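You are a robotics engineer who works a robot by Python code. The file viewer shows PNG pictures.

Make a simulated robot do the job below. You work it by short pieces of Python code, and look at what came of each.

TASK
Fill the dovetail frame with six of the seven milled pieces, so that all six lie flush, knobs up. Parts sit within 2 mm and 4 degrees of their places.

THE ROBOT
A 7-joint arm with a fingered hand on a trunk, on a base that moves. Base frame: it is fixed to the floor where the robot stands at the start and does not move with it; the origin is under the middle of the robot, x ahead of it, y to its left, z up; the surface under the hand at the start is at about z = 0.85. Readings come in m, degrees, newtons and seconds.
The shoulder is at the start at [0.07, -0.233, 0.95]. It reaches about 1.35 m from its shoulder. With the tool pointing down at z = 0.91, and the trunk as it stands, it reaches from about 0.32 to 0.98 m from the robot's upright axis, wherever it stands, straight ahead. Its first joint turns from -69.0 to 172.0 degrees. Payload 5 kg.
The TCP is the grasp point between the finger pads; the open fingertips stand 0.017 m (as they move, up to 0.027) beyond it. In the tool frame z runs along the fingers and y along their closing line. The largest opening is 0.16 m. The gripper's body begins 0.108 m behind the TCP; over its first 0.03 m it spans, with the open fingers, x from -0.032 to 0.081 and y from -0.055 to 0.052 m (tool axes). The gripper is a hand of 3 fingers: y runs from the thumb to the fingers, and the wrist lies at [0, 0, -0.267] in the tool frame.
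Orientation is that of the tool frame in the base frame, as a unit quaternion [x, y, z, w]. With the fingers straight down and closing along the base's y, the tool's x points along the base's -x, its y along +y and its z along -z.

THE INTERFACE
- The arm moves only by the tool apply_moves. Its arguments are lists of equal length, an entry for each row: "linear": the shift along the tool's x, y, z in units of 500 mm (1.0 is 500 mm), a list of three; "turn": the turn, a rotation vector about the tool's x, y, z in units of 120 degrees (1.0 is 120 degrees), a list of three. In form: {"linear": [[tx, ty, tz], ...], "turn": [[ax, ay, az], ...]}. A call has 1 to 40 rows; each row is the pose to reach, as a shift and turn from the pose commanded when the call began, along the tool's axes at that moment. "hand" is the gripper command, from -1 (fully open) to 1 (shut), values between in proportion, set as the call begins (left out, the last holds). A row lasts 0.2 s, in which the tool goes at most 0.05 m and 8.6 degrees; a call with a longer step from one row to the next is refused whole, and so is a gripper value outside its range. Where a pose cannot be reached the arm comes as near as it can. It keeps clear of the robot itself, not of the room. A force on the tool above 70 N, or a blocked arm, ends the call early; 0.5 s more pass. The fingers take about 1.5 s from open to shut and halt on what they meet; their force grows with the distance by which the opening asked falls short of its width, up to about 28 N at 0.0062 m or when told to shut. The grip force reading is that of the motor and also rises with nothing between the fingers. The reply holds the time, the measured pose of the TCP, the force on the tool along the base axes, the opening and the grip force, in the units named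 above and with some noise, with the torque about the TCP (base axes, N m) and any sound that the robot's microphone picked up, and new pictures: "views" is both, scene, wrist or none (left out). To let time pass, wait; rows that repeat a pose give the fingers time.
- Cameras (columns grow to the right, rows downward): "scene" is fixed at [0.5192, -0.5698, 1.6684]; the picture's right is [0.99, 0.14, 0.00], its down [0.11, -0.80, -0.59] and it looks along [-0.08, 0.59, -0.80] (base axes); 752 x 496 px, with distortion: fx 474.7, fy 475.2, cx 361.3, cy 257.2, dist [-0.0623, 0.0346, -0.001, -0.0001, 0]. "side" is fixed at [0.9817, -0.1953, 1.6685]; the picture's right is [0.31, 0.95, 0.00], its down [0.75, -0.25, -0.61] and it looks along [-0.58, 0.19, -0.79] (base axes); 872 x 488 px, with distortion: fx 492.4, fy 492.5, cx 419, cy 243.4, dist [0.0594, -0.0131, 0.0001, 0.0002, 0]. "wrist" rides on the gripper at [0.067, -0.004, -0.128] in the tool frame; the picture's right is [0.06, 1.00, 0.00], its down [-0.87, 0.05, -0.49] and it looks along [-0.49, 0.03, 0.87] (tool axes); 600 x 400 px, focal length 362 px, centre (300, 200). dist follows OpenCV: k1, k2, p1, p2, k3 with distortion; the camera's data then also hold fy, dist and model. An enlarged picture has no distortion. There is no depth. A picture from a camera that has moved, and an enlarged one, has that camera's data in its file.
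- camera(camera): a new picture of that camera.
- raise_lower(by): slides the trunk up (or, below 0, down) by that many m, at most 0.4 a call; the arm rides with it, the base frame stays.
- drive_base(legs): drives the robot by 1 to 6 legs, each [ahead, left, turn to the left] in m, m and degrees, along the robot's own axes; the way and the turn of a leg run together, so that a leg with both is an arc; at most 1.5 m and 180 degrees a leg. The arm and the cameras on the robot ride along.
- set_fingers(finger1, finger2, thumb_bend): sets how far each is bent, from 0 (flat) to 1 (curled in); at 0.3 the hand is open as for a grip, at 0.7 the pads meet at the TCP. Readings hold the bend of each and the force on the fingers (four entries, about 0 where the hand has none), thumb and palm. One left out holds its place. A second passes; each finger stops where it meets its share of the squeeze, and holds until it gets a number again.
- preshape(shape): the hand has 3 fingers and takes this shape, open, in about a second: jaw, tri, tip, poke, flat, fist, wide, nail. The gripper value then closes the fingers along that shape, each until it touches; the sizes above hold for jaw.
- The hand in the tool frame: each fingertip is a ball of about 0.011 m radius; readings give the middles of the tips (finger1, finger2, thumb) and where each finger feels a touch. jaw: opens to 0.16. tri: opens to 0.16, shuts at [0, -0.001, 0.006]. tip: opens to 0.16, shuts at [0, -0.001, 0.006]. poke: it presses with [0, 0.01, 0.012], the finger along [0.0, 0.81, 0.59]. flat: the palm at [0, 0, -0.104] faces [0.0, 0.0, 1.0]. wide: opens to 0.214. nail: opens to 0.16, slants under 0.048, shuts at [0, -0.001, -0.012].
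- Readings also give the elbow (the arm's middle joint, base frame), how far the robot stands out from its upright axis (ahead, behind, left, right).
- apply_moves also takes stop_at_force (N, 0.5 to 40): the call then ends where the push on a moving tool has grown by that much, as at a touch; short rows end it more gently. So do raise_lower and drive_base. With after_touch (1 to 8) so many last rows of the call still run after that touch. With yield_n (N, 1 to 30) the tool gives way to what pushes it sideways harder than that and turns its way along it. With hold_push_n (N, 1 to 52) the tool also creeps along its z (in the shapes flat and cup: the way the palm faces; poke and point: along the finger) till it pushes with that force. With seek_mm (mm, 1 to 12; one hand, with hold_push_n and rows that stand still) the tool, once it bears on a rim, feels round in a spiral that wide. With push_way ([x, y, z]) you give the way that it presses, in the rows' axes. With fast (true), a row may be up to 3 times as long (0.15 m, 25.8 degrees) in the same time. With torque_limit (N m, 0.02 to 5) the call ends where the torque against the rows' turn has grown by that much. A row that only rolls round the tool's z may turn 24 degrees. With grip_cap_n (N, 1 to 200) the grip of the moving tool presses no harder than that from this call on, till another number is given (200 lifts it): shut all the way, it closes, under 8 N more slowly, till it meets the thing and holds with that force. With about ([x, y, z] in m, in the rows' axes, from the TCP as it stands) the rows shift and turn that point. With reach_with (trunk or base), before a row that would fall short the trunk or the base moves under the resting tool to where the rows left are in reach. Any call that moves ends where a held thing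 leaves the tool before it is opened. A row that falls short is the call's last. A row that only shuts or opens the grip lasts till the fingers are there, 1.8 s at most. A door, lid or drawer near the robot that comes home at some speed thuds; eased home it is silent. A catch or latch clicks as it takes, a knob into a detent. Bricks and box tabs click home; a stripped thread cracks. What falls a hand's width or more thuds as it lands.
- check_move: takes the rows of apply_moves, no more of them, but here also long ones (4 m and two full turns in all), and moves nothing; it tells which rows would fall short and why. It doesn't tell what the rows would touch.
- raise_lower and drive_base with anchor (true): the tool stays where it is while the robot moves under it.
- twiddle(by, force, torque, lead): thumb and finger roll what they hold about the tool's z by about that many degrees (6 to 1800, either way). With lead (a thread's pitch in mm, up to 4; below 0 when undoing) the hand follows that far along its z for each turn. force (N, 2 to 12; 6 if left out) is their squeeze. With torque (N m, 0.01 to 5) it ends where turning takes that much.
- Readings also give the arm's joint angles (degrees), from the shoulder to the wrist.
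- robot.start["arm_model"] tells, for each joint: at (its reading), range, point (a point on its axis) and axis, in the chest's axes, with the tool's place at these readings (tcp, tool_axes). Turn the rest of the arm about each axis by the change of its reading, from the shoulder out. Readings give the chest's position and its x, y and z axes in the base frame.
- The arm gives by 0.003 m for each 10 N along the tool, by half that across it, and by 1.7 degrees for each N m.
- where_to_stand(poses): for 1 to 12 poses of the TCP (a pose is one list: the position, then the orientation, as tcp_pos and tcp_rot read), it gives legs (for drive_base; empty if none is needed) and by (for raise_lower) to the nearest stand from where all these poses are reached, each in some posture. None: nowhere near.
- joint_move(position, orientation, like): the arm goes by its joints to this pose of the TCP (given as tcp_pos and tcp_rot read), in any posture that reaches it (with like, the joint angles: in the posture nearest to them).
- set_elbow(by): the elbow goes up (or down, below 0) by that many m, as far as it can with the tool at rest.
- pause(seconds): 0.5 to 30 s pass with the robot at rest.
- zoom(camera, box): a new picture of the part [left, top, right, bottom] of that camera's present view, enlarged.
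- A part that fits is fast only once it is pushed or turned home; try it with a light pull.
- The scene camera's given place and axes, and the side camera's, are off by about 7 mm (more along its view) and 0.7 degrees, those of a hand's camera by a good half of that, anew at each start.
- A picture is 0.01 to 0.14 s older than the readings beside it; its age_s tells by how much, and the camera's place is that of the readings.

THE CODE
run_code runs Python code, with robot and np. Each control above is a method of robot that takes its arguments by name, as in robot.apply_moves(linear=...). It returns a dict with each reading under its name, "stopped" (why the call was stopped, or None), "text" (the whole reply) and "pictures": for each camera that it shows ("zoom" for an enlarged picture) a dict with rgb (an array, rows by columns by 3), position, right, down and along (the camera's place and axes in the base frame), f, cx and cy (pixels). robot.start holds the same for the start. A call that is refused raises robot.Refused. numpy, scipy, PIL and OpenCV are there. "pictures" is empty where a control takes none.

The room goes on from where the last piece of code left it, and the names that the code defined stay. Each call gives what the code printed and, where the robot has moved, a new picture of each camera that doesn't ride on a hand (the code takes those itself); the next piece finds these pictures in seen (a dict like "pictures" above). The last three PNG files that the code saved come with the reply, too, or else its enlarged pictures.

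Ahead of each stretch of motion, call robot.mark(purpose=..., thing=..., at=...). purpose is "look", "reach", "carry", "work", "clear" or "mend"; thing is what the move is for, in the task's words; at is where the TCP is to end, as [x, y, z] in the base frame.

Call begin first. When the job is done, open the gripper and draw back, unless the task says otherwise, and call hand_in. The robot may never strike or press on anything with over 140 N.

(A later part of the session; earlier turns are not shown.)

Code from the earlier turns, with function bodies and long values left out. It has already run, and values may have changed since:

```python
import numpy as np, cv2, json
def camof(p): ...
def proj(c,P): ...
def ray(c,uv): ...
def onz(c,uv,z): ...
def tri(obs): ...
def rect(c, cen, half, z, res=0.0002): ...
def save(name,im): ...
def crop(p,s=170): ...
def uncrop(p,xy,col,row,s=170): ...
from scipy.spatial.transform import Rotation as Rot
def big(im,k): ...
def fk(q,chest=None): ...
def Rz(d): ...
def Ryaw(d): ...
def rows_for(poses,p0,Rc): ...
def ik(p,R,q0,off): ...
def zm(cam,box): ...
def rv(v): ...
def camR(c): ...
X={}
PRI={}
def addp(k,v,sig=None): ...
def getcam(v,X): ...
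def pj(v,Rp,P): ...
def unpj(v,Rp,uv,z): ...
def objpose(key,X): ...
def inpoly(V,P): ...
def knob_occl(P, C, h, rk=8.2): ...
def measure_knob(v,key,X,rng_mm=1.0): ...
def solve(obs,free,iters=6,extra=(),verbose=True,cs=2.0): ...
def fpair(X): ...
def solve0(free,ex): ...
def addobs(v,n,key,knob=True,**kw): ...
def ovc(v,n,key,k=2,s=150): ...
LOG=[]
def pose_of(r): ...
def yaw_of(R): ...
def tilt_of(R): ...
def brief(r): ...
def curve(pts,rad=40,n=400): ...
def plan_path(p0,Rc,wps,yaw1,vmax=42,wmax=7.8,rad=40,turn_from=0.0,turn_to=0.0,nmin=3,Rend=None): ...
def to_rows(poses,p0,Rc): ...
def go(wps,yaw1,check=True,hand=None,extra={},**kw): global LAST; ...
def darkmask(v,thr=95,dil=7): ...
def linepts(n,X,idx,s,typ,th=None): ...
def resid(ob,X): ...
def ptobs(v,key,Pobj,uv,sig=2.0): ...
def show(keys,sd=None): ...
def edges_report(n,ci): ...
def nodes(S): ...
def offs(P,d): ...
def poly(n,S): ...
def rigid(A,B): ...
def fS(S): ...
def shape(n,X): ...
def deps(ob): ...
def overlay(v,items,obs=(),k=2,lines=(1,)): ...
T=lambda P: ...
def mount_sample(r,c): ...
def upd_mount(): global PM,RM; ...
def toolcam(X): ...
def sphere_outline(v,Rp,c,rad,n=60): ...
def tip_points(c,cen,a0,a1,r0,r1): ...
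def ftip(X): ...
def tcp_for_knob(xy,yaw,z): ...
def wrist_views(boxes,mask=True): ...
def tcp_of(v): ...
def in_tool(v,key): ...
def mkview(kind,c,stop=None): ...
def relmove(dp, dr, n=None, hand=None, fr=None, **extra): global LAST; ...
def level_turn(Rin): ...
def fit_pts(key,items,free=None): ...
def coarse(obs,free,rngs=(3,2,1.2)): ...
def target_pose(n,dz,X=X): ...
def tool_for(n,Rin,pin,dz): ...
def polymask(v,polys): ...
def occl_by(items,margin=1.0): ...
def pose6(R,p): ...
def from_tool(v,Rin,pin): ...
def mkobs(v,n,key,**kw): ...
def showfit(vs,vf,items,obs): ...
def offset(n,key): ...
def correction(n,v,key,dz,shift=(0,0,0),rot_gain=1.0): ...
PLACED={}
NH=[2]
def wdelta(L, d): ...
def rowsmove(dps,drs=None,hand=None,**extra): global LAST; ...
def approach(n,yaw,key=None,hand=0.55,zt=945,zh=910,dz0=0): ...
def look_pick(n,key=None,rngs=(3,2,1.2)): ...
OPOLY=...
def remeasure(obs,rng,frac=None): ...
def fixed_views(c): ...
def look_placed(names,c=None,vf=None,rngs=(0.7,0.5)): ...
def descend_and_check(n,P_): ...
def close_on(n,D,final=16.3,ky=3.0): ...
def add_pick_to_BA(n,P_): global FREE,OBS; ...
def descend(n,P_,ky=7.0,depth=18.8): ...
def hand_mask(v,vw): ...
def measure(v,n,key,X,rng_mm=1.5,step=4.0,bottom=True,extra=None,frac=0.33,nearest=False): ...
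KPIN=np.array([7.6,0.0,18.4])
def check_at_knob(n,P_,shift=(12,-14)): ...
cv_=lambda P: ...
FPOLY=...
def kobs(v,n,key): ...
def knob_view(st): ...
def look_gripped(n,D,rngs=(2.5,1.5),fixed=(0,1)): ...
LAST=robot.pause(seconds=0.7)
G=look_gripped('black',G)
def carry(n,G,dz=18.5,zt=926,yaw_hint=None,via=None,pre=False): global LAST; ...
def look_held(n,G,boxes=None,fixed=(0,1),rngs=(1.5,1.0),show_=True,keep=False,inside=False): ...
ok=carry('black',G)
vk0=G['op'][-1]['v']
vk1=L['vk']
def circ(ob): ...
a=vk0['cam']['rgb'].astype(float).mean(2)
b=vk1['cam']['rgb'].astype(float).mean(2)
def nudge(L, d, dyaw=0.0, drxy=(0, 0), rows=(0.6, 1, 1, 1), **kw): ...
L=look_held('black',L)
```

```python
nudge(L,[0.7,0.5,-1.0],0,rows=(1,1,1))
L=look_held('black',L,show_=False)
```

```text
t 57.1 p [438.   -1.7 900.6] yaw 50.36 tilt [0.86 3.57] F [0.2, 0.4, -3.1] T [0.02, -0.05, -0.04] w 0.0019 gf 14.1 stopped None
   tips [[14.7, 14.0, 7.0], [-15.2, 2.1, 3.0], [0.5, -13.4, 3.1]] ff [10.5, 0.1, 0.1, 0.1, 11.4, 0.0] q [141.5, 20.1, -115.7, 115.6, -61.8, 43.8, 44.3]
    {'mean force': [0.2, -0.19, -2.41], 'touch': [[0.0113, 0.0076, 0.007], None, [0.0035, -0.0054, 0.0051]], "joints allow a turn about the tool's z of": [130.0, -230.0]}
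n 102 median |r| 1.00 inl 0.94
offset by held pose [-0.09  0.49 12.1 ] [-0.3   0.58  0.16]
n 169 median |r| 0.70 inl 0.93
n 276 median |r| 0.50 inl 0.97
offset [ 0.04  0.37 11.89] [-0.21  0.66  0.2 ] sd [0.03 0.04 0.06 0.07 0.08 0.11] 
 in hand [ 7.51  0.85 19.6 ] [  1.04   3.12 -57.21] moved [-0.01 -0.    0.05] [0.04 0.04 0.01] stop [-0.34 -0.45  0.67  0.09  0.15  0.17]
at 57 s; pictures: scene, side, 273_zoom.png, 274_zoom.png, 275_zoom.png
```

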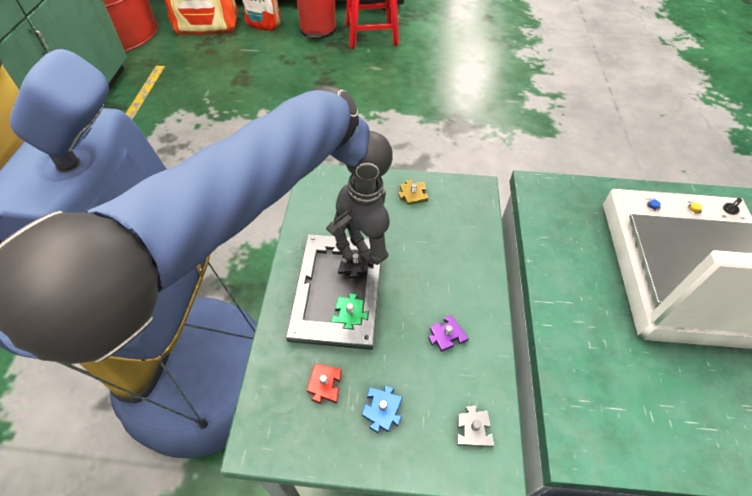

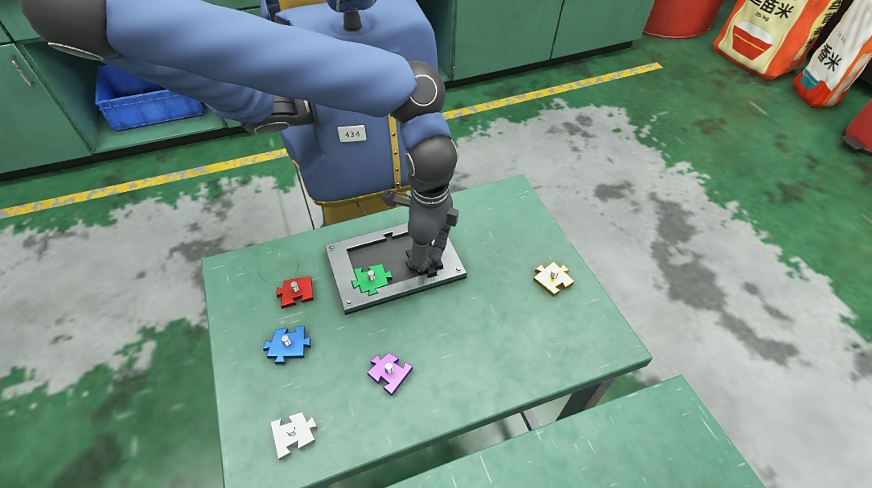

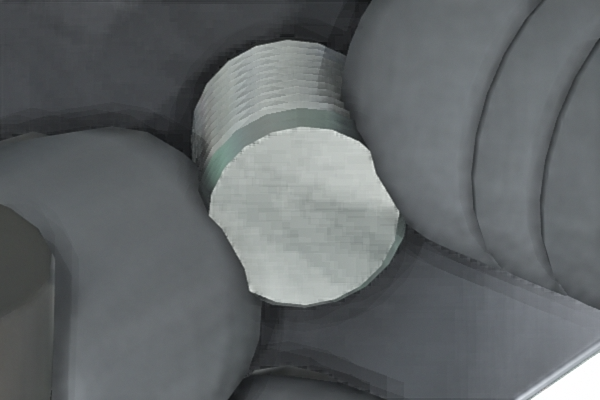

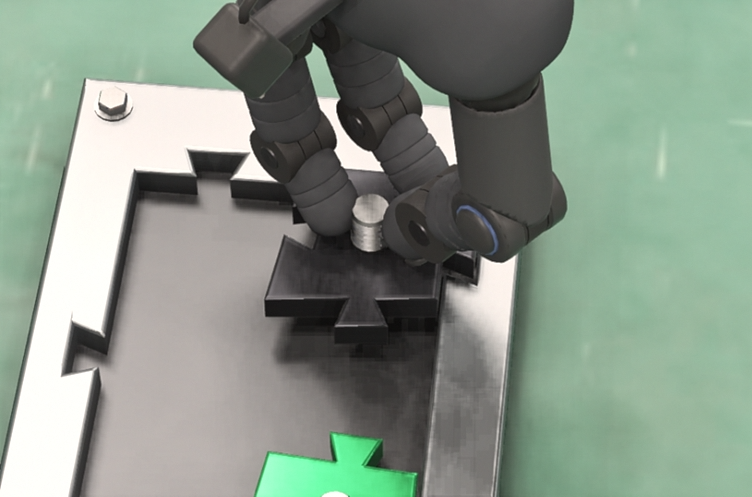

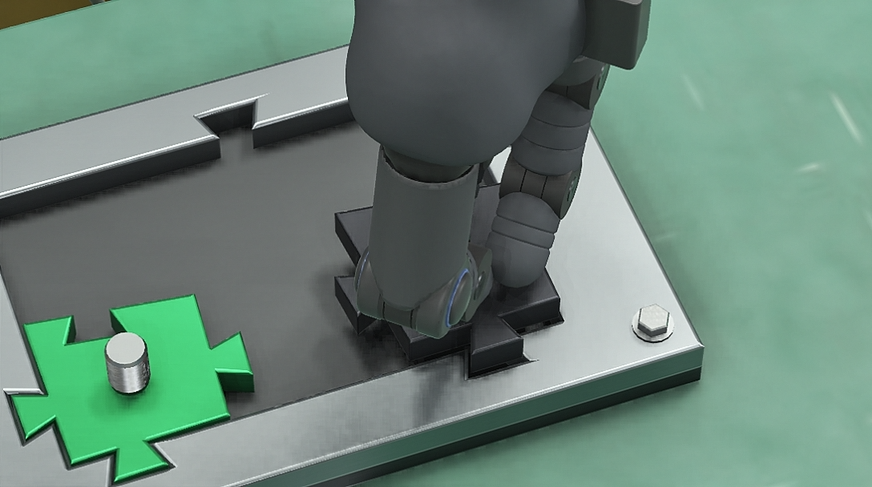

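```python
rowsmove([wdelta(L,[0,-0.3,-z]) for z in (1.5,4,7,10,12,13.5)],stop_at_force=4.5)
L=look_held('black',L,inside=True,rngs=(1.0,))
```

```text
t 59.1 p [437.5  -2.3 888.9] yaw 50.46 tilt [0.9  3.47] F [0.6, 1.0, -1.7] T [0.02, -0.05, 0.02] w 0.0011 gf 14.3 stopped stopped in row 6: the force on the tool changed by as much as was asked; the commanded pose now lies on the row's line, as far along as the tool got
   tips [[14.7, 14.0, 7.0], [-15.2, 2.1, 3.0], [-0.1, -12.7, 4.7]] ff [10.9, 0.1, 0.0, 0.0, 13.4, 0.1] q [141.0, 20.0, -116.3, 116.3, -60.8, 42.7, 45.0]
    {'touch': [[0.0111, 0.0072, 0.0072], None, [0.0029, -0.0059, 0.0072]], "joints allow a turn about the tool's z of": [130.0, -230.0], 'stopped in row 6': "the force on the tool changed by as much as was asked; the commanded pose now lies on the row's line, as far along as the tool got"}
n 102 median |r| 1.10 inl 0.90
offset by held pose [0.24 0.14 0.31] [-0.35  0.53  0.17]
n 114 median |r| 0.93 inl 0.83
n 219 median |r| 0.70 inl 0.89
offset [ 0.37  0.33 -0.64] [-0.33  1.29  0.53] sd [0.03 0.05 0.07 0.09 0.11 0.15] 
 in hand [ 7.35  0.88 20.4 ] [  0.58   2.64 -57.24] moved [-0.16  0.03  0.8 ] [-0.47  0.48 -0.31] stop [-0.54 -0.49  1.47  0.06  0.16  0.17]
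at 59 s; pictures: scene, side, a.png, b.png
```

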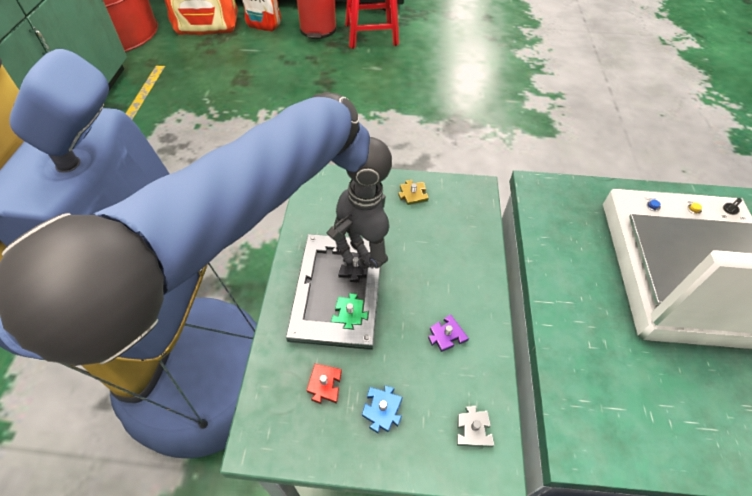

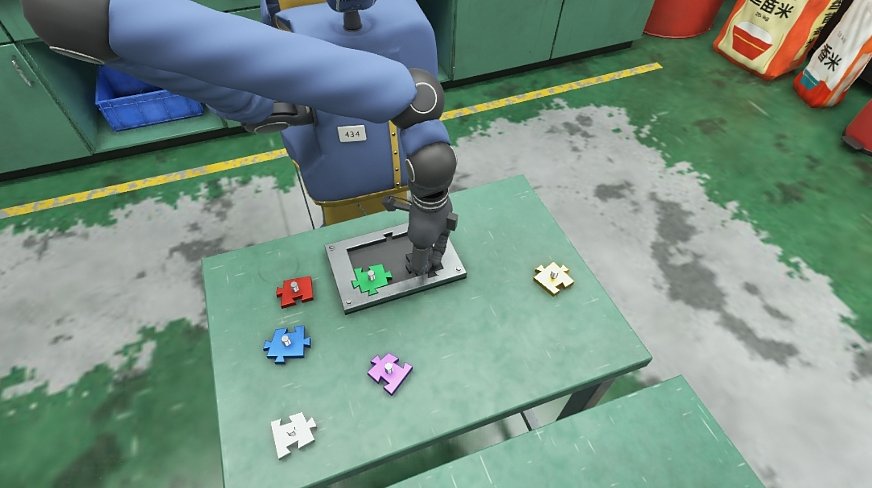

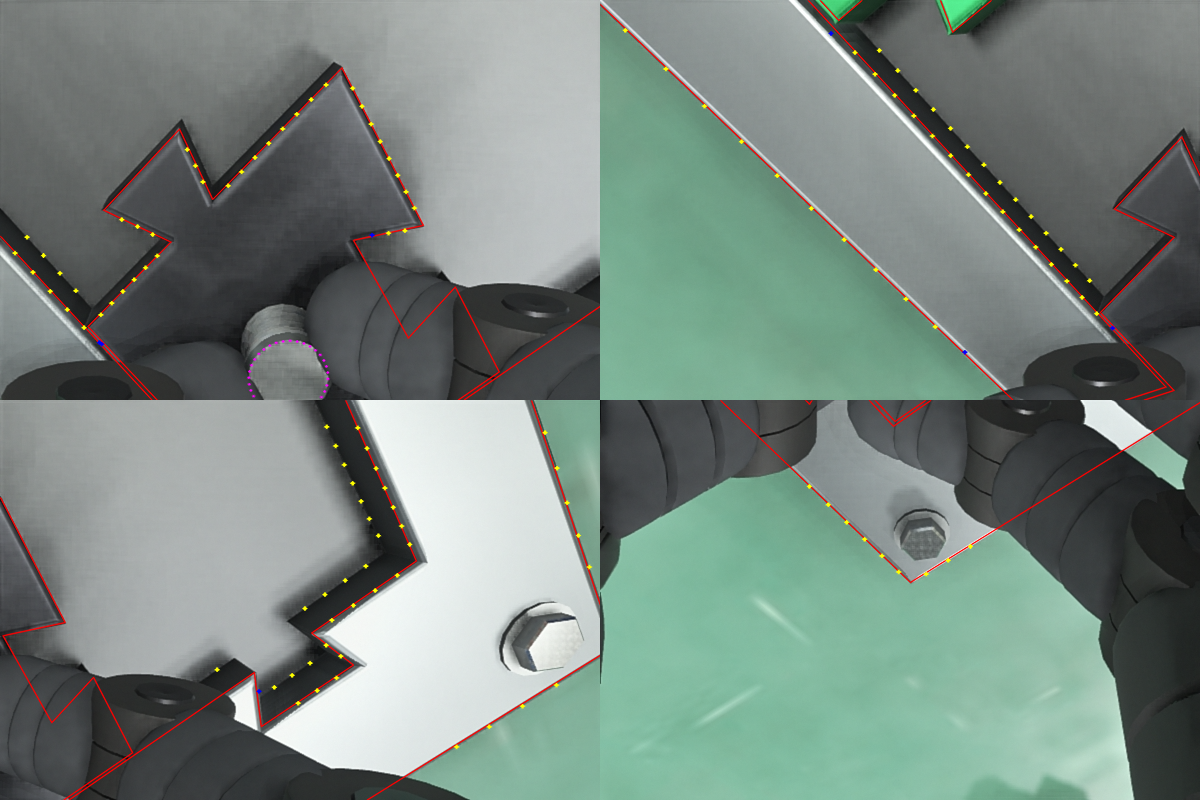

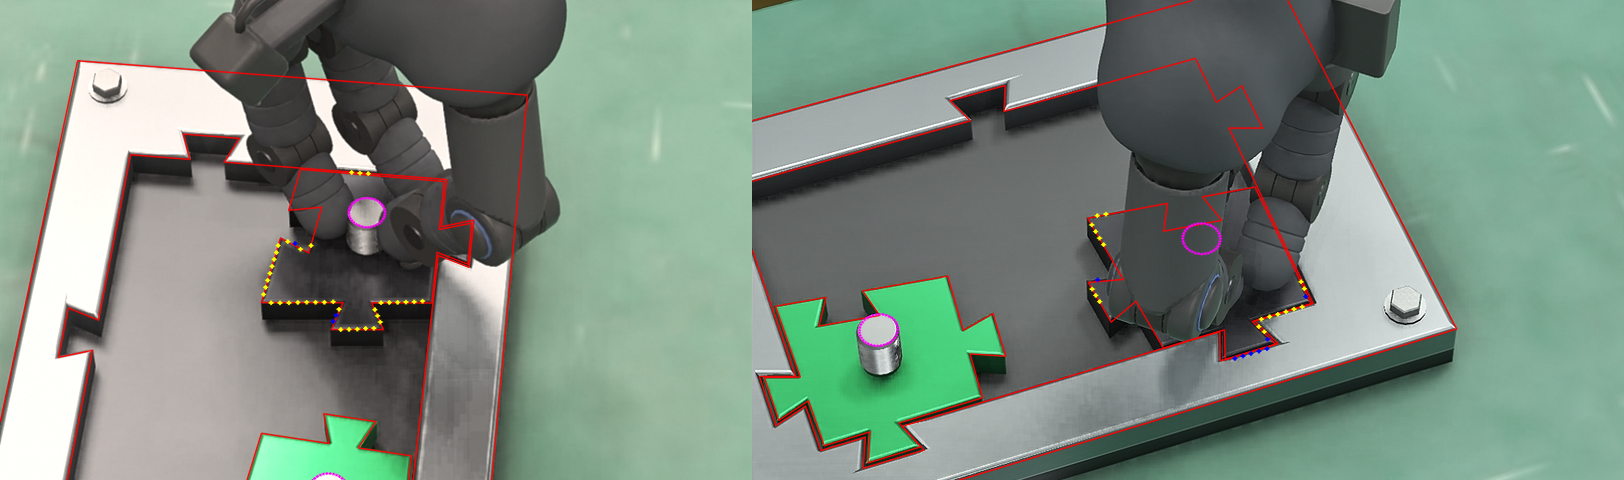

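```python
def relocate(n,key0,key):
    addp(key,X[key0][:3],[10,10,10]); vf=fixed_views([*X[key][:2],865])
    o=[]
    for v in vf: o+=[mkobs(v,n,key,step=3),kobs(v,n,key)]
    coarse(o,[key],(4,3,2,1.2)); remeasure(o,0.8); solve(o,[key])
    print(n,X[key],'was',X[key0][:3]); save('c.png',np.hstack([overlay(v,[(n,key)],o,k=1)[:480] for v in vf])); return o
def release_and_approach(n_old,n,key,yaw,zt=942,zh=908,via=None):
    global LAST
    addp('q_'+n_old,pose6(*target_pose(n_old,0))[:4],[2,2,2,1]); PLACED[n_old]='q_'+n_old
    p0,Rc=pose_of(LAST)
    robot.mark(purpose='clear',thing=n_old+' piece',at=[p0[0]/1000,p0[1]/1000,0.92])
    rowsmove([np.zeros(3)],hand=0.68)
    ff=LAST['finger forces']
    if LAST['gripper_width']<0.018: print('NOT OPEN'); return False
    p0,Rc=pose_of(LAST)
    tg=np.r_[X[key][:2],zh]-Ryaw(yaw)@np.r_[KPIN[:2],0]
    robot.mark(purpose='reach',thing=n+' piece',at=[tg[0]/1000,tg[1]/1000,0.881])
    poses=plan_path(p0,Rc,[np.r_[p0[:2],zt]]+(via or [])+[np.r_[tg[:2],zt],tg],yaw,rad=28,turn_from=28,turn_to=15); poses.append(poses[-1])
    lin,tr=to_rows(poses,p0,Rc); c=robot.check_move(linear=lin,turn=tr)['text']
    if not c.startswith('every row'): raise RuntimeError(c)
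    LAST=robot.apply_moves(linear=lin,turn=tr,hand=0.6); LOG.append(LAST); print('rows',len(lin)); brief(LAST); return True
OPOLY=[OPOLY[0]+[4,0],OPOLY[1]+[-4,0]]
addp('tmp',[535.5,226,112.8]); oy=relocate('yellow','tmp','p_yellow3')
if np.median(np.abs(np.concatenate([resid(o,X) for o in oy if len(o['M'])])))<0.8:
    release_and_approach('black','yellow','p_yellow3',108)
    P_=look_pick('yellow','p_yellow3')
    _=look_placed(['black'])
```

```text
n 278 median |r| 0.49 inl 0.88
n 278 median |r| 0.48 inl 0.89
yellow [536.95 225.8  112.43] was [535.5 226.  112.8]
t 60.2 p [436.7  -2.2 890.9] yaw 50.31 tilt [0.91 3.46] F [0.3, -0.3, 2.3] T [-0.02, -0.02, 0.01] w 0.0271 gf 0.1 stopped None
   tips [[14.8, 24.4, 5.7], [-15.0, 21.3, 6.2], [-0.2, -26.5, 5.4]] ff [0.1, 0.0, 0.1, 0.0, 2.1, 0.1] q [141.0, 20.0, -116.3, 116.2, -60.9, 42.8, 44.9]
    {'mean force': [0.33, 0.15, 0.62], 'touch': [None, None, [-0.0067, -0.0292, 0.0182]], "joints allow a turn about the tool's z of": [130.0, -230.0]}
rows 12
t 63.0 p [533.2 232.6 905.9] yaw 107.98 tilt [-0.07 -0.09] F [0.3, -0.7, 0.7] T [-0.03, 0.05, -0.01] w 0.031 gf 0.0 stopped None
   tips [[15.3, 27.1, 7.1], [-14.5, 27.2, 5.5], [-0.6, -27.4, 5.1]] ff [0.0, 0.0, 0.0, 0.0, 0.0, 0.0] q [141.5, -7.0, -122.3, 88.8, -50.4, 51.5, -9.0]
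    {"joints allow a turn about the tool's z of": [190.0, -100.0]}
n 145 median |r| 1.35 inl 0.71
n 146 median |r| 0.64 inl 0.88
stop [-0.7   0.15 -0.48 -0.03  0.01 -0.06] knob in tool [ 7.34 -0.54 43.93] [  0.23  -0.05 -57.3 ]
black placed offset [0.26 0.22 0.23] [0.   0.   0.06]
at 63 s; pictures: scene, side, w.png, a.png, b.png
```

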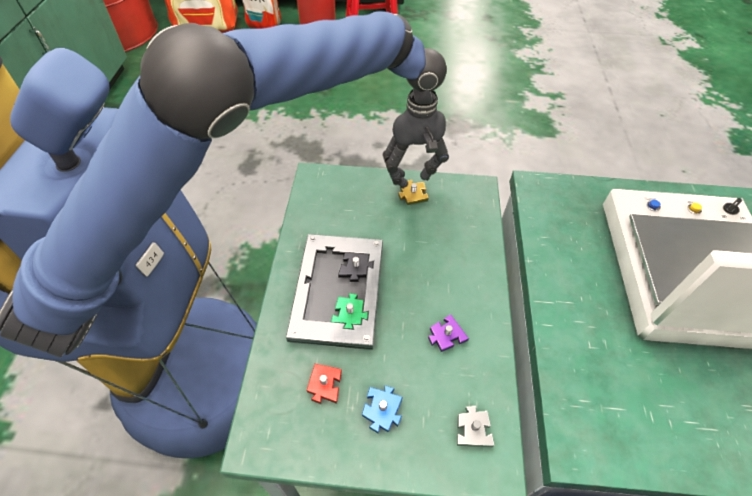

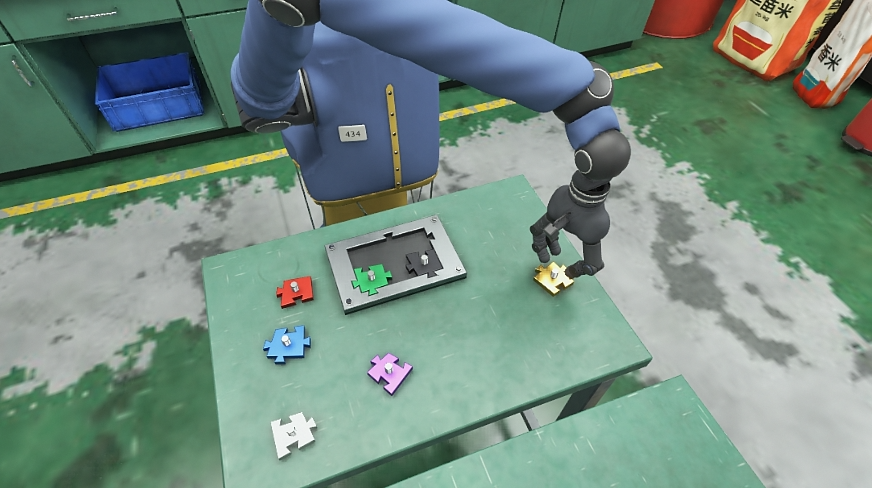

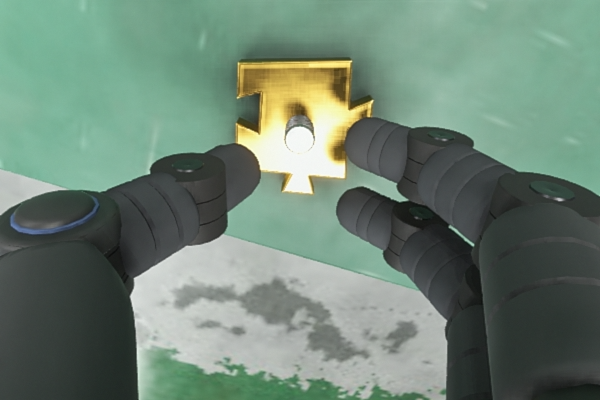

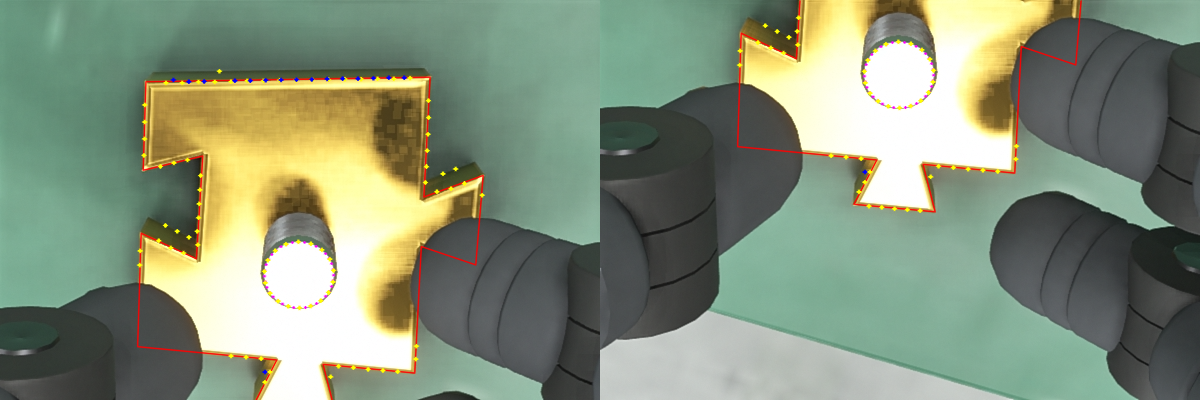

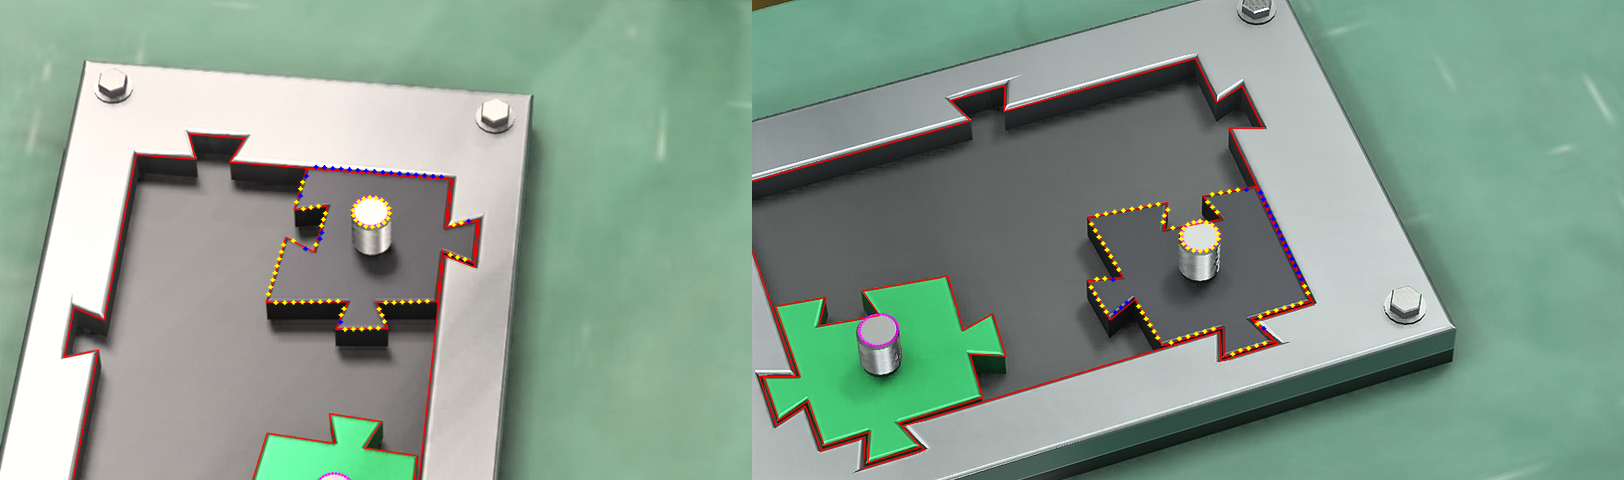

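```python
def pinch(n,P_):
    global LAST
    Rin,pin=in_tool(P_['vs'][0],P_['key']); dp=pin-KPIN; print('dp',dp)
    assert np.abs(dp[:2]).max()<6
    rowsmove([[dp[0]*a,dp[1]*a,dp[2]*b] for a,b in ((.5,.15),(.9,.34),(1,.53),(1,.72),(1,.88),(1,.97),(1,1),(1,1))],hand=0.72,stop_at_force=5)
    D=check_at_knob(n,P_,shift=(12,-14))
    for it in range(2):
        e=D['pin']-KPIN
        if abs(e[0])<0.9 and abs(e[1])<2.0 and -1.2<e[2]<1.0: break
        rowsmove([e*[.9,.6,.9]]*3,**({'hand':0.8} if it==0 else {}))
        D=check_at_knob(n,P_,shift=(18,-22))
    e=D['pin']-KPIN
    if not(abs(e[0])<1.2 and abs(e[1])<2.5 and -1.6<e[2]<1.3): print('NOT CLOSED',e); return D,None
    rowsmove([np.zeros(3)],hand=1,grip_cap_n=14)
    return D,look_gripped(n,D)
D,G=pinch('yellow',P_)
```

```text
dp [-0.26 -0.54 25.53]
t 64.8 p [533.6 235.6 880.8] yaw 107.98 tilt [-0.07 -0.09] F [0.1, -1.1, 0.6] T [-0.01, 0.0, 0.03] w 0.0217 gf 0.2 stopped None
   tips [[15.7, 21.8, 5.7], [-15.2, 22.4, 6.6], [-0.1, -23.1, 4.9]] ff [0.1, 0.3, 0.1, 0.0, 0.1, 0.1] q [139.7, -7.1, -122.2, 89.6, -50.1, 49.2, -8.2]
    {'touch': [None, [-0.014, 0.0197, 0.0188], None], "joints allow a turn about the tool's z of": [190.0, -90.0]}
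n 107 median |r| 0.63 inl 0.95
n 107 median |r| 0.45 inl 0.96
stop [-0.99 -0.1  -0.64 -0.06  0.28  0.1 ] knob in tool [ 8.8   1.37 18.48] [  0.17   0.18 -57.3 ]
t 65.9 p [534.4 233.7 880.4] yaw 107.98 tilt [-0.07 -0.09] F [0.1, -0.2, 1.5] T [-0.01, -0.02, 0.02] w 0.0133 gf 3.1 stopped None
   tips [[15.3, 16.1, 5.5], [-15.6, 11.6, 4.1], [0.2, -14.4, 2.8]] ff [2.1, 0.1, 0.1, 0.0, 2.3, 0.0] q [139.7, -6.9, -122.1, 89.9, -50.1, 49.0, -8.1]
    {'mean force': [0.85, 0.35, 0.22], 'touch': [[0.0108, 0.0081, 0.0046], None, [0.0042, -0.0054, 0.0032]], "joints allow a turn about the tool's z of": [190.0, -90.0]}
n 96 median |r| 0.55 inl 0.93
n 96 median |r| 0.53 inl 0.91
stop [ 1.4  -0.12 -0.91 -0.1   0.31 -0.56] knob in tool [ 7.55  1.71 17.71] [  0.21   0.38 -57.3 ]
t 66.5 p [533.1 231.7 879.2] yaw 107.98 tilt [-0.07 -0.09] F [0.4, 0.1, 0.3] T [-0.02, -0.04, 0.01] w 0.0144 gf 6.2 stopped None
   tips [[15.3, 16.1, 5.5], [-14.8, 13.8, 5.1], [0.4, -15.0, 3.5]] ff [1.3, 0.0, 0.1, 0.0, 1.0, 0.0] q [139.7, -6.9, -122.1, 90.0, -50.1, 49.0, -8.1]
    {'mean force': [-0.2, -0.23, 0.39], 'touch': [[0.0101, 0.0066, 0.0054], None, [0.0041, -0.0055, 0.003]], "joints allow a turn about the tool's z of": [190.0, -90.0]}
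n 254 median |r| 0.74 inl 0.80
n 254 median |r| 0.49 inl 0.92
n 261 median |r| 0.42 inl 0.94
[535.38 225.21 113.13 862.34   0.09  -0.69] [0.03 0.06 0.08 0.07 0.11 0.11] 
 in hand [ 7.49  1.58 16.95] [  0.13   1.34 -57.28] stop [-0.07 -0.45 -0.23 -0.25  0.55  0.11]
at 67 s; pictures: scene, side, a.png, b.png
```

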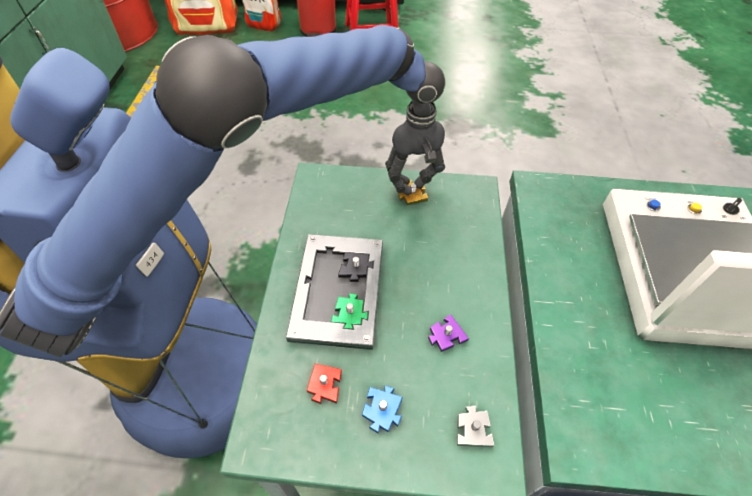

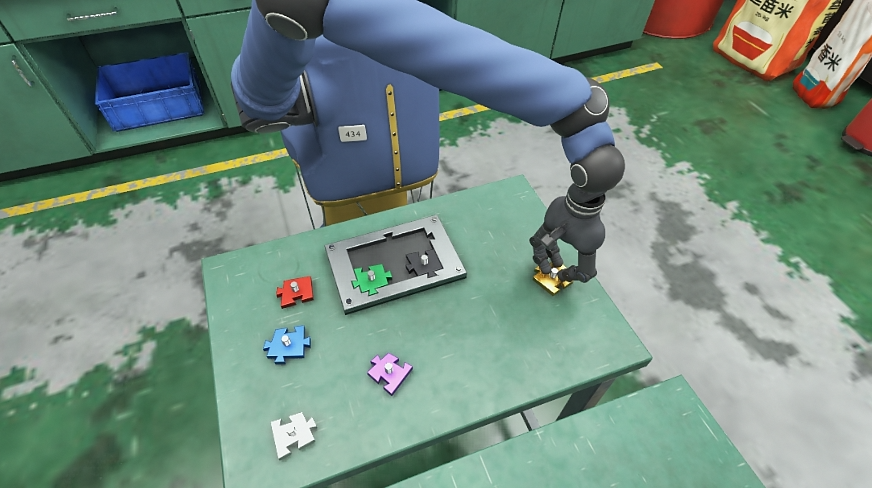

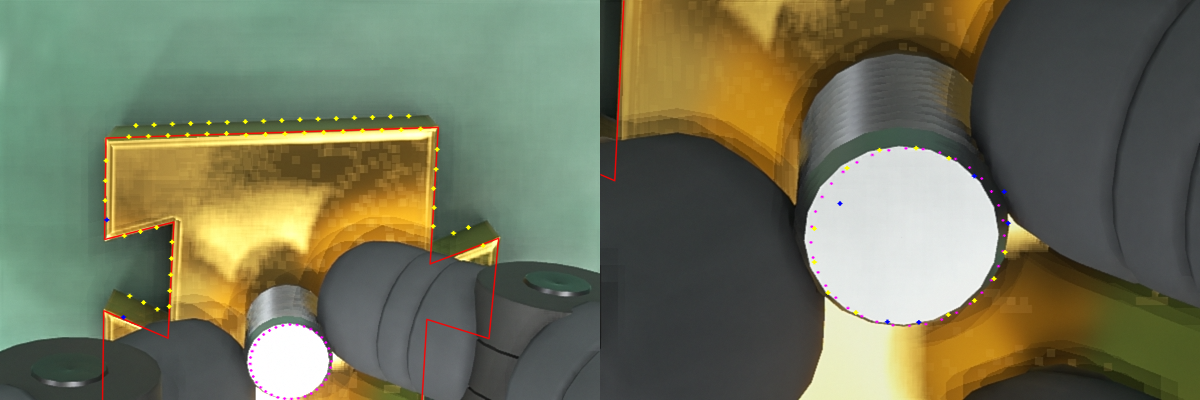

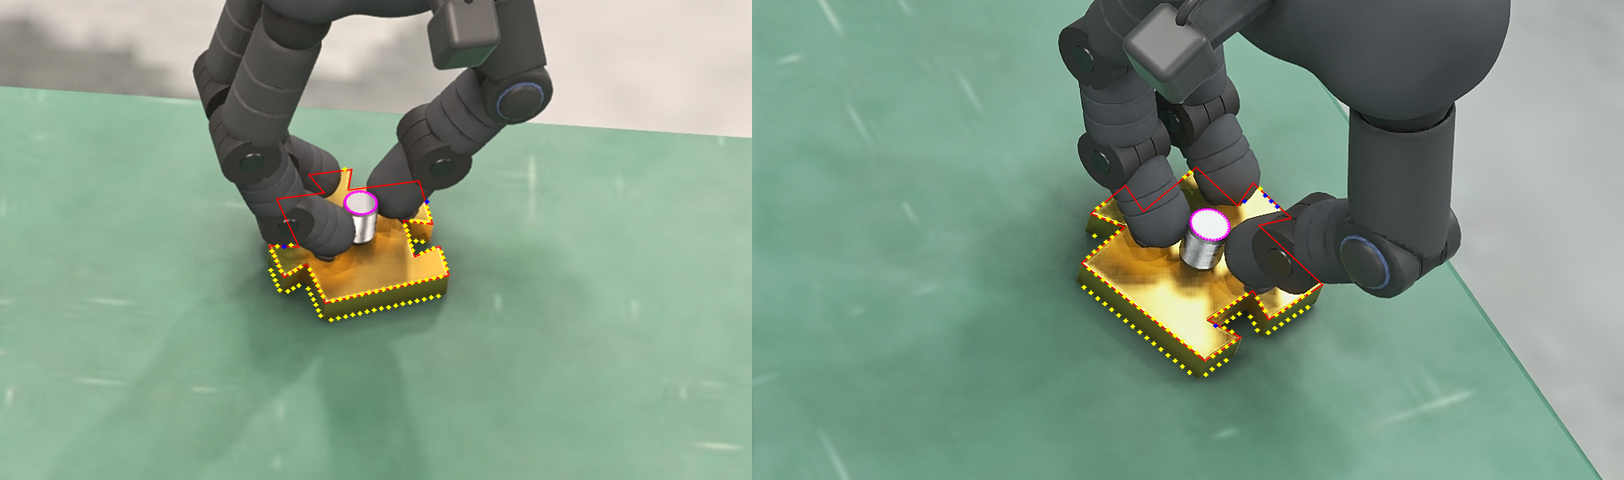

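```python
LAST=robot.pause(seconds=0.8); brief(LAST); print(LAST['bend'])
G=look_gripped('yellow',G)
```

```text
t 67.3 p [533.2 231.8 879.4] yaw 107.98 tilt [-0.07 -0.09] F [-0.1, 0.0, -0.3] T [0.01, 0.0, 0.02] w 0.0122 gf 6.0 stopped None
   tips [[15.2, 14.8, 4.9], [-14.8, 12.2, 4.7], [0.4, -15.0, 3.5]] ff [2.1, 0.0, 0.0, 0.0, 2.0, 0.1] q [139.7, -6.9, -122.1, 90.0, -50.1, 49.0, -8.1]
    {'mean force': [0.06, -0.29, 0.31], 'touch': [[0.0116, 0.0067, 0.0055], None, [0.0036, -0.0051, 0.0033]]}
[0.68, 0.7, 0.67]
n 262 median |r| 0.55 inl 0.95
n 261 median |r| 0.48 inl 0.96
n 262 median |r| 0.48 inl 0.96
[535.37 225.32 113.36 862.18   0.02  -0.19] [0.03 0.06 0.08 0.07 0.11 0.11] 
 in hand [ 7.48  1.58 17.23] [  0.27   0.34 -57.3 ] stop [-0.28 -0.4  -0.31 -0.15  0.06  0.28]
at 67 s; pictures: scene, side, a.png, b.png
```

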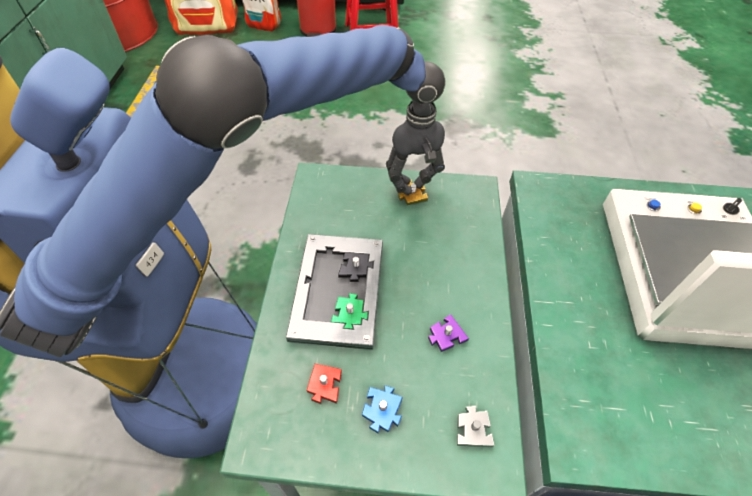

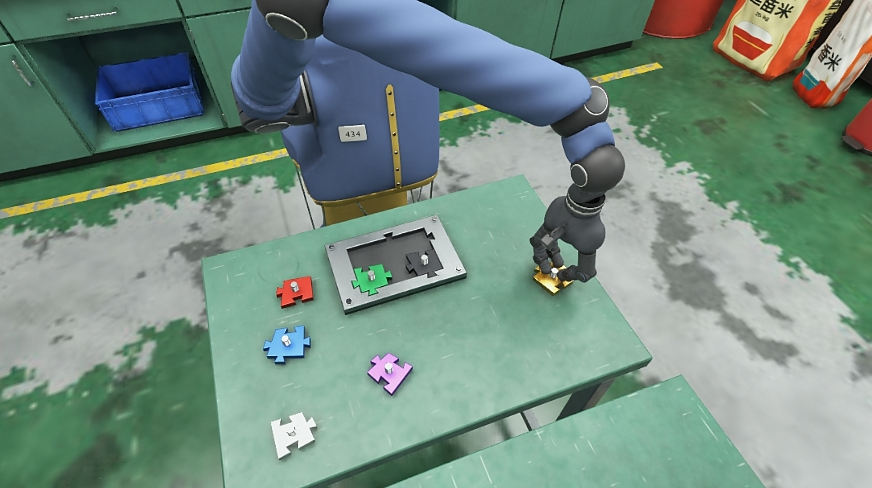

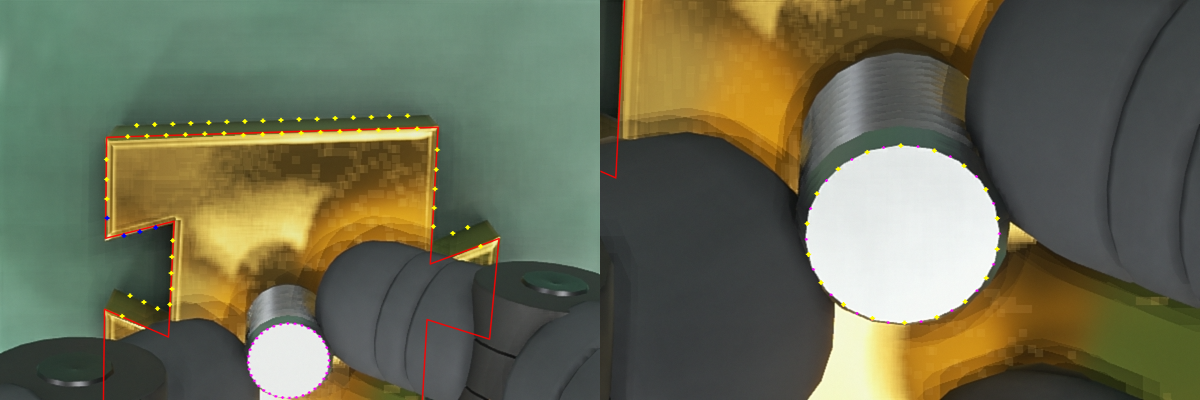

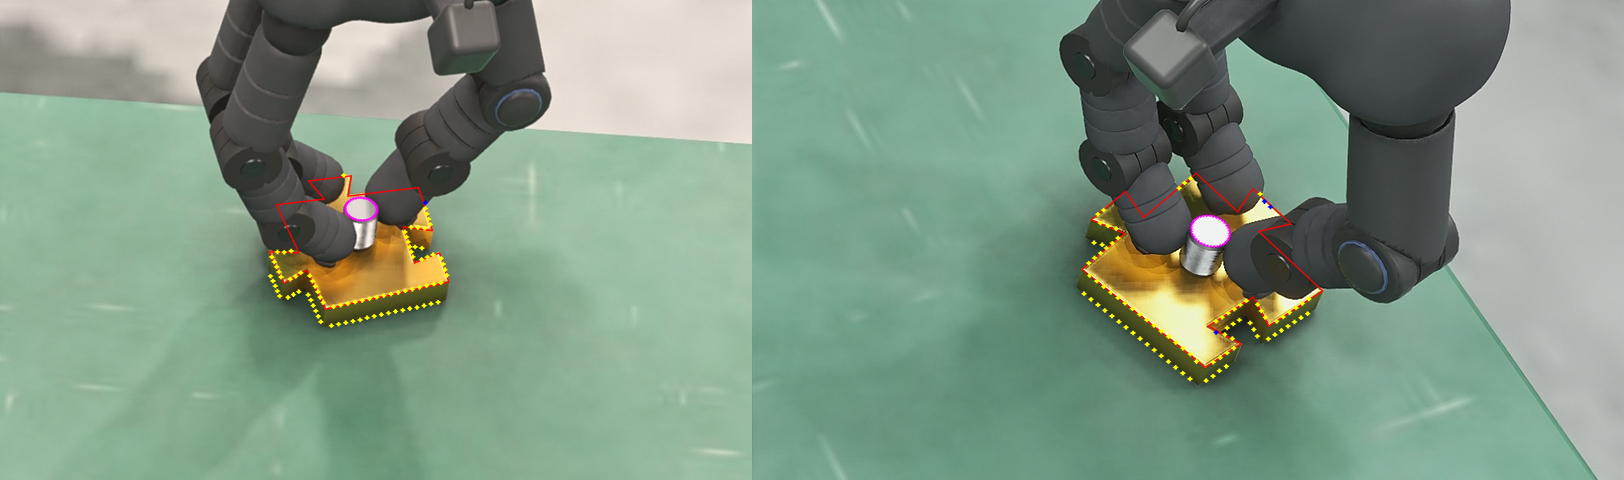

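```python
LAST=robot.pause(seconds=1.0); brief(LAST); print(LAST['bend'])
```

```text
t 68.3 p [533.2 231.8 879.3] yaw 107.98 tilt [-0.07 -0.09] F [0.7, -0.7, -0.7] T [0.02, 0.0, 0.0] w 0.0122 gf 5.9 stopped None
   tips [[15.2, 14.8, 4.9], [-14.8, 12.2, 4.7], [0.4, -15.0, 3.5]] ff [2.1, 0.1, 0.0, 0.1, 2.0, 0.0] q [139.7, -6.9, -122.1, 90.0, -50.1, 49.0, -8.1]
    {'mean force': [-0.04, -0.29, 0.24], 'touch': [[0.0112, 0.007, 0.0056], None, [0.004, -0.0046, 0.0033]]}
[0.68, 0.7, 0.67]
at 68 s; pictures: scene, side
```

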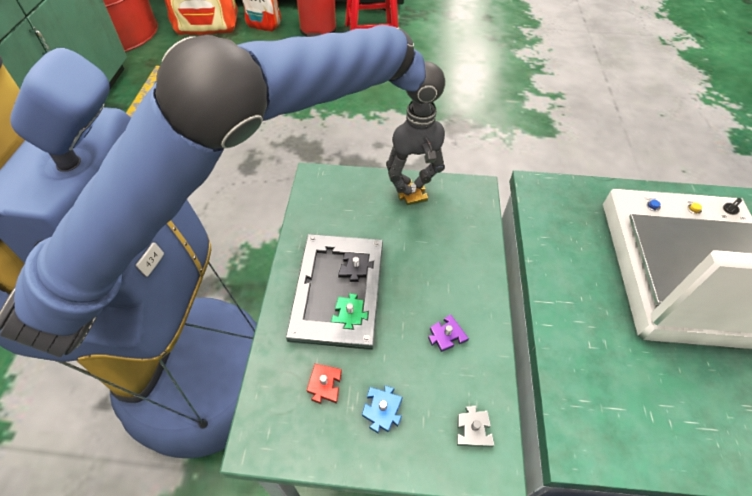

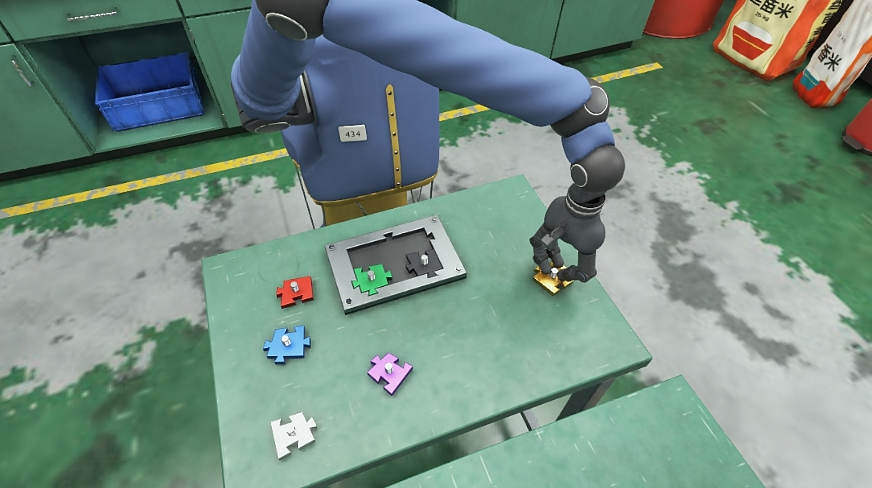

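```python
robot.mark(purpose='mend',thing='yellow piece',at=[0.5332,0.2318,0.8815])
rowsmove([[0,0.6,-1.2],[0,1.0,-2.2],[0,1.0,-2.2],[0,1.0,-2.2]],hand=0.68)
addp('p_yellow4',X[G['key']][:3],[10,10,10]); P_['key']='p_yellow4'
D=check_at_knob('yellow',P_,shift=(12,-14))
```

```text
t 69.4 p [532.9 234.4 881.6] yaw 107.98 tilt [-0.07 -0.09] F [-0.7, -0.1, -0.1] T [-0.04, 0.0, 0.02] w 0.0254 gf 0.1 stopped None
   tips [[14.9, 21.6, 5.6], [-15.0, 21.9, 6.4], [-0.4, -23.7, 5.0]] ff [0.1, 0.0, 0.0, 0.0, 0.0, 0.0] q [139.9, -6.9, -122.1, 89.9, -50.2, 49.2, -8.2]
    {'mean force': [0.2, -0.06, 0.17], "joints allow a turn about the tool's z of": [190.0, -90.0]}
n 106 median |r| 0.69 inl 0.96
n 105 median |r| 0.42 inl 0.96
stop [-0.83 -0.8  -0.13 -0.17  0.22  0.04] knob in tool [ 7.88  1.52 19.83] [  0.17   0.14 -57.3 ]
at 69 s; pictures: scene, side, a.png
```

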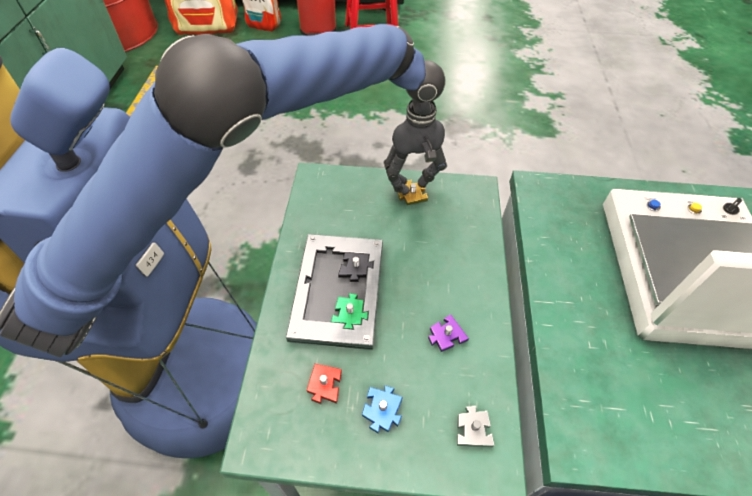

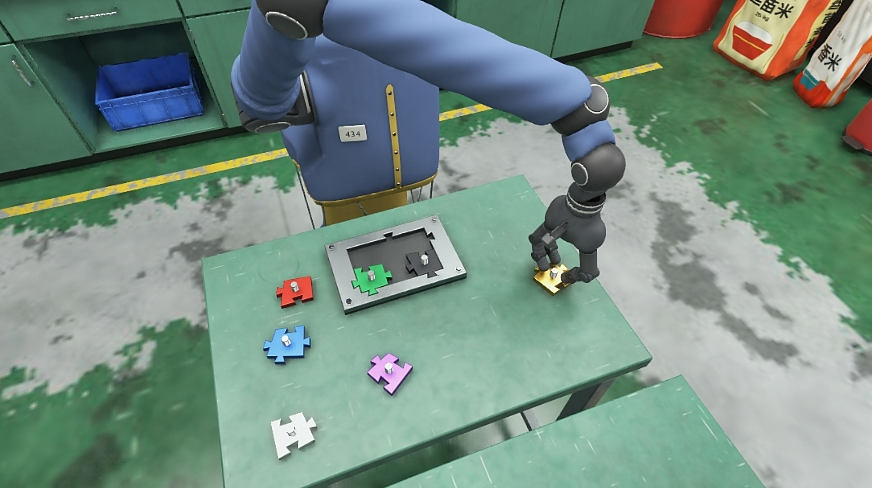

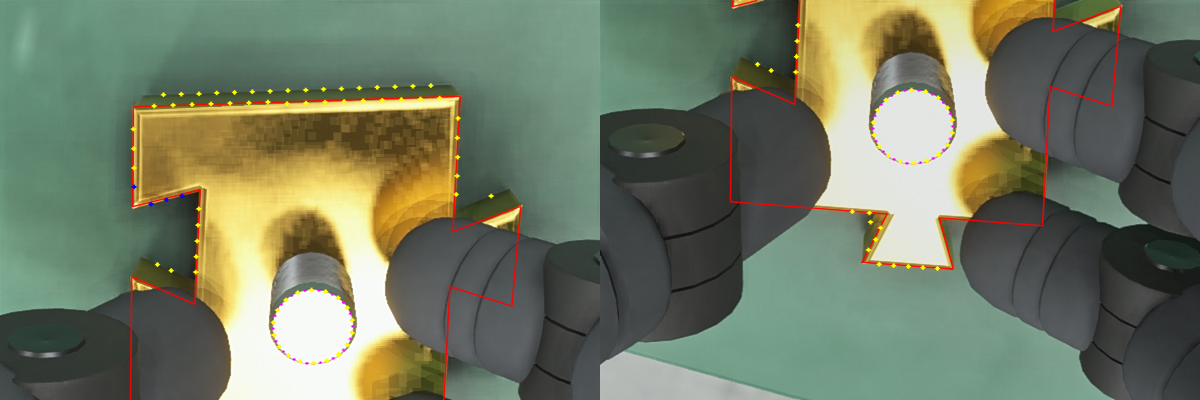

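```python
rowsmove([[0,0.4,0.3],[0,0.6,0.6]]+[[0,0.6,0.7]]*6,hand=1,grip_cap_n=14); print(LAST['bend'])
G=look_gripped('yellow',D)
```

```text
t 71.8 p [532.2 232.4 882.5] yaw 107.98 tilt [-0.07 -0.09] F [0.0, -0.8, 0.0] T [0.0, 0.01, 0.0] w 0.0021 gf 6.5 stopped None
   tips [[15.1, 16.1, 6.7], [-15.1, 7.2, 5.8], [-0.1, -11.5, 5.2]] ff [6.0, 0.0, 0.0, 0.0, 5.3, 0.1] q [139.9, -6.8, -122.0, 90.0, -50.2, 49.2, -8.1]
    {'mean force': [-0.38, 0.2, 0.03], 'touch': [[0.0122, 0.0077, 0.0068], None, [0.0047, -0.0029, 0.0054]], "joints allow a turn about the tool's z of": [190.0, -90.0]}
[0.67, 0.72, 0.7]
n 264 median |r| 0.80 inl 0.92
n 264 median |r| 0.50 inl 0.96
n 265 median |r| 0.48 inl 0.97
[532.97 224.22 117.33 862.21   0.03  -0.06] [0.03 0.06 0.09 0.07 0.12 0.11] 
 in hand [ 7.69  2.9  19.96] [  0.24   0.14 -57.3 ] stop [-1.08 -1.14 -0.61 -0.06  0.12  0.02]
at 72 s; pictures: scene, side, a.png, b.png
```

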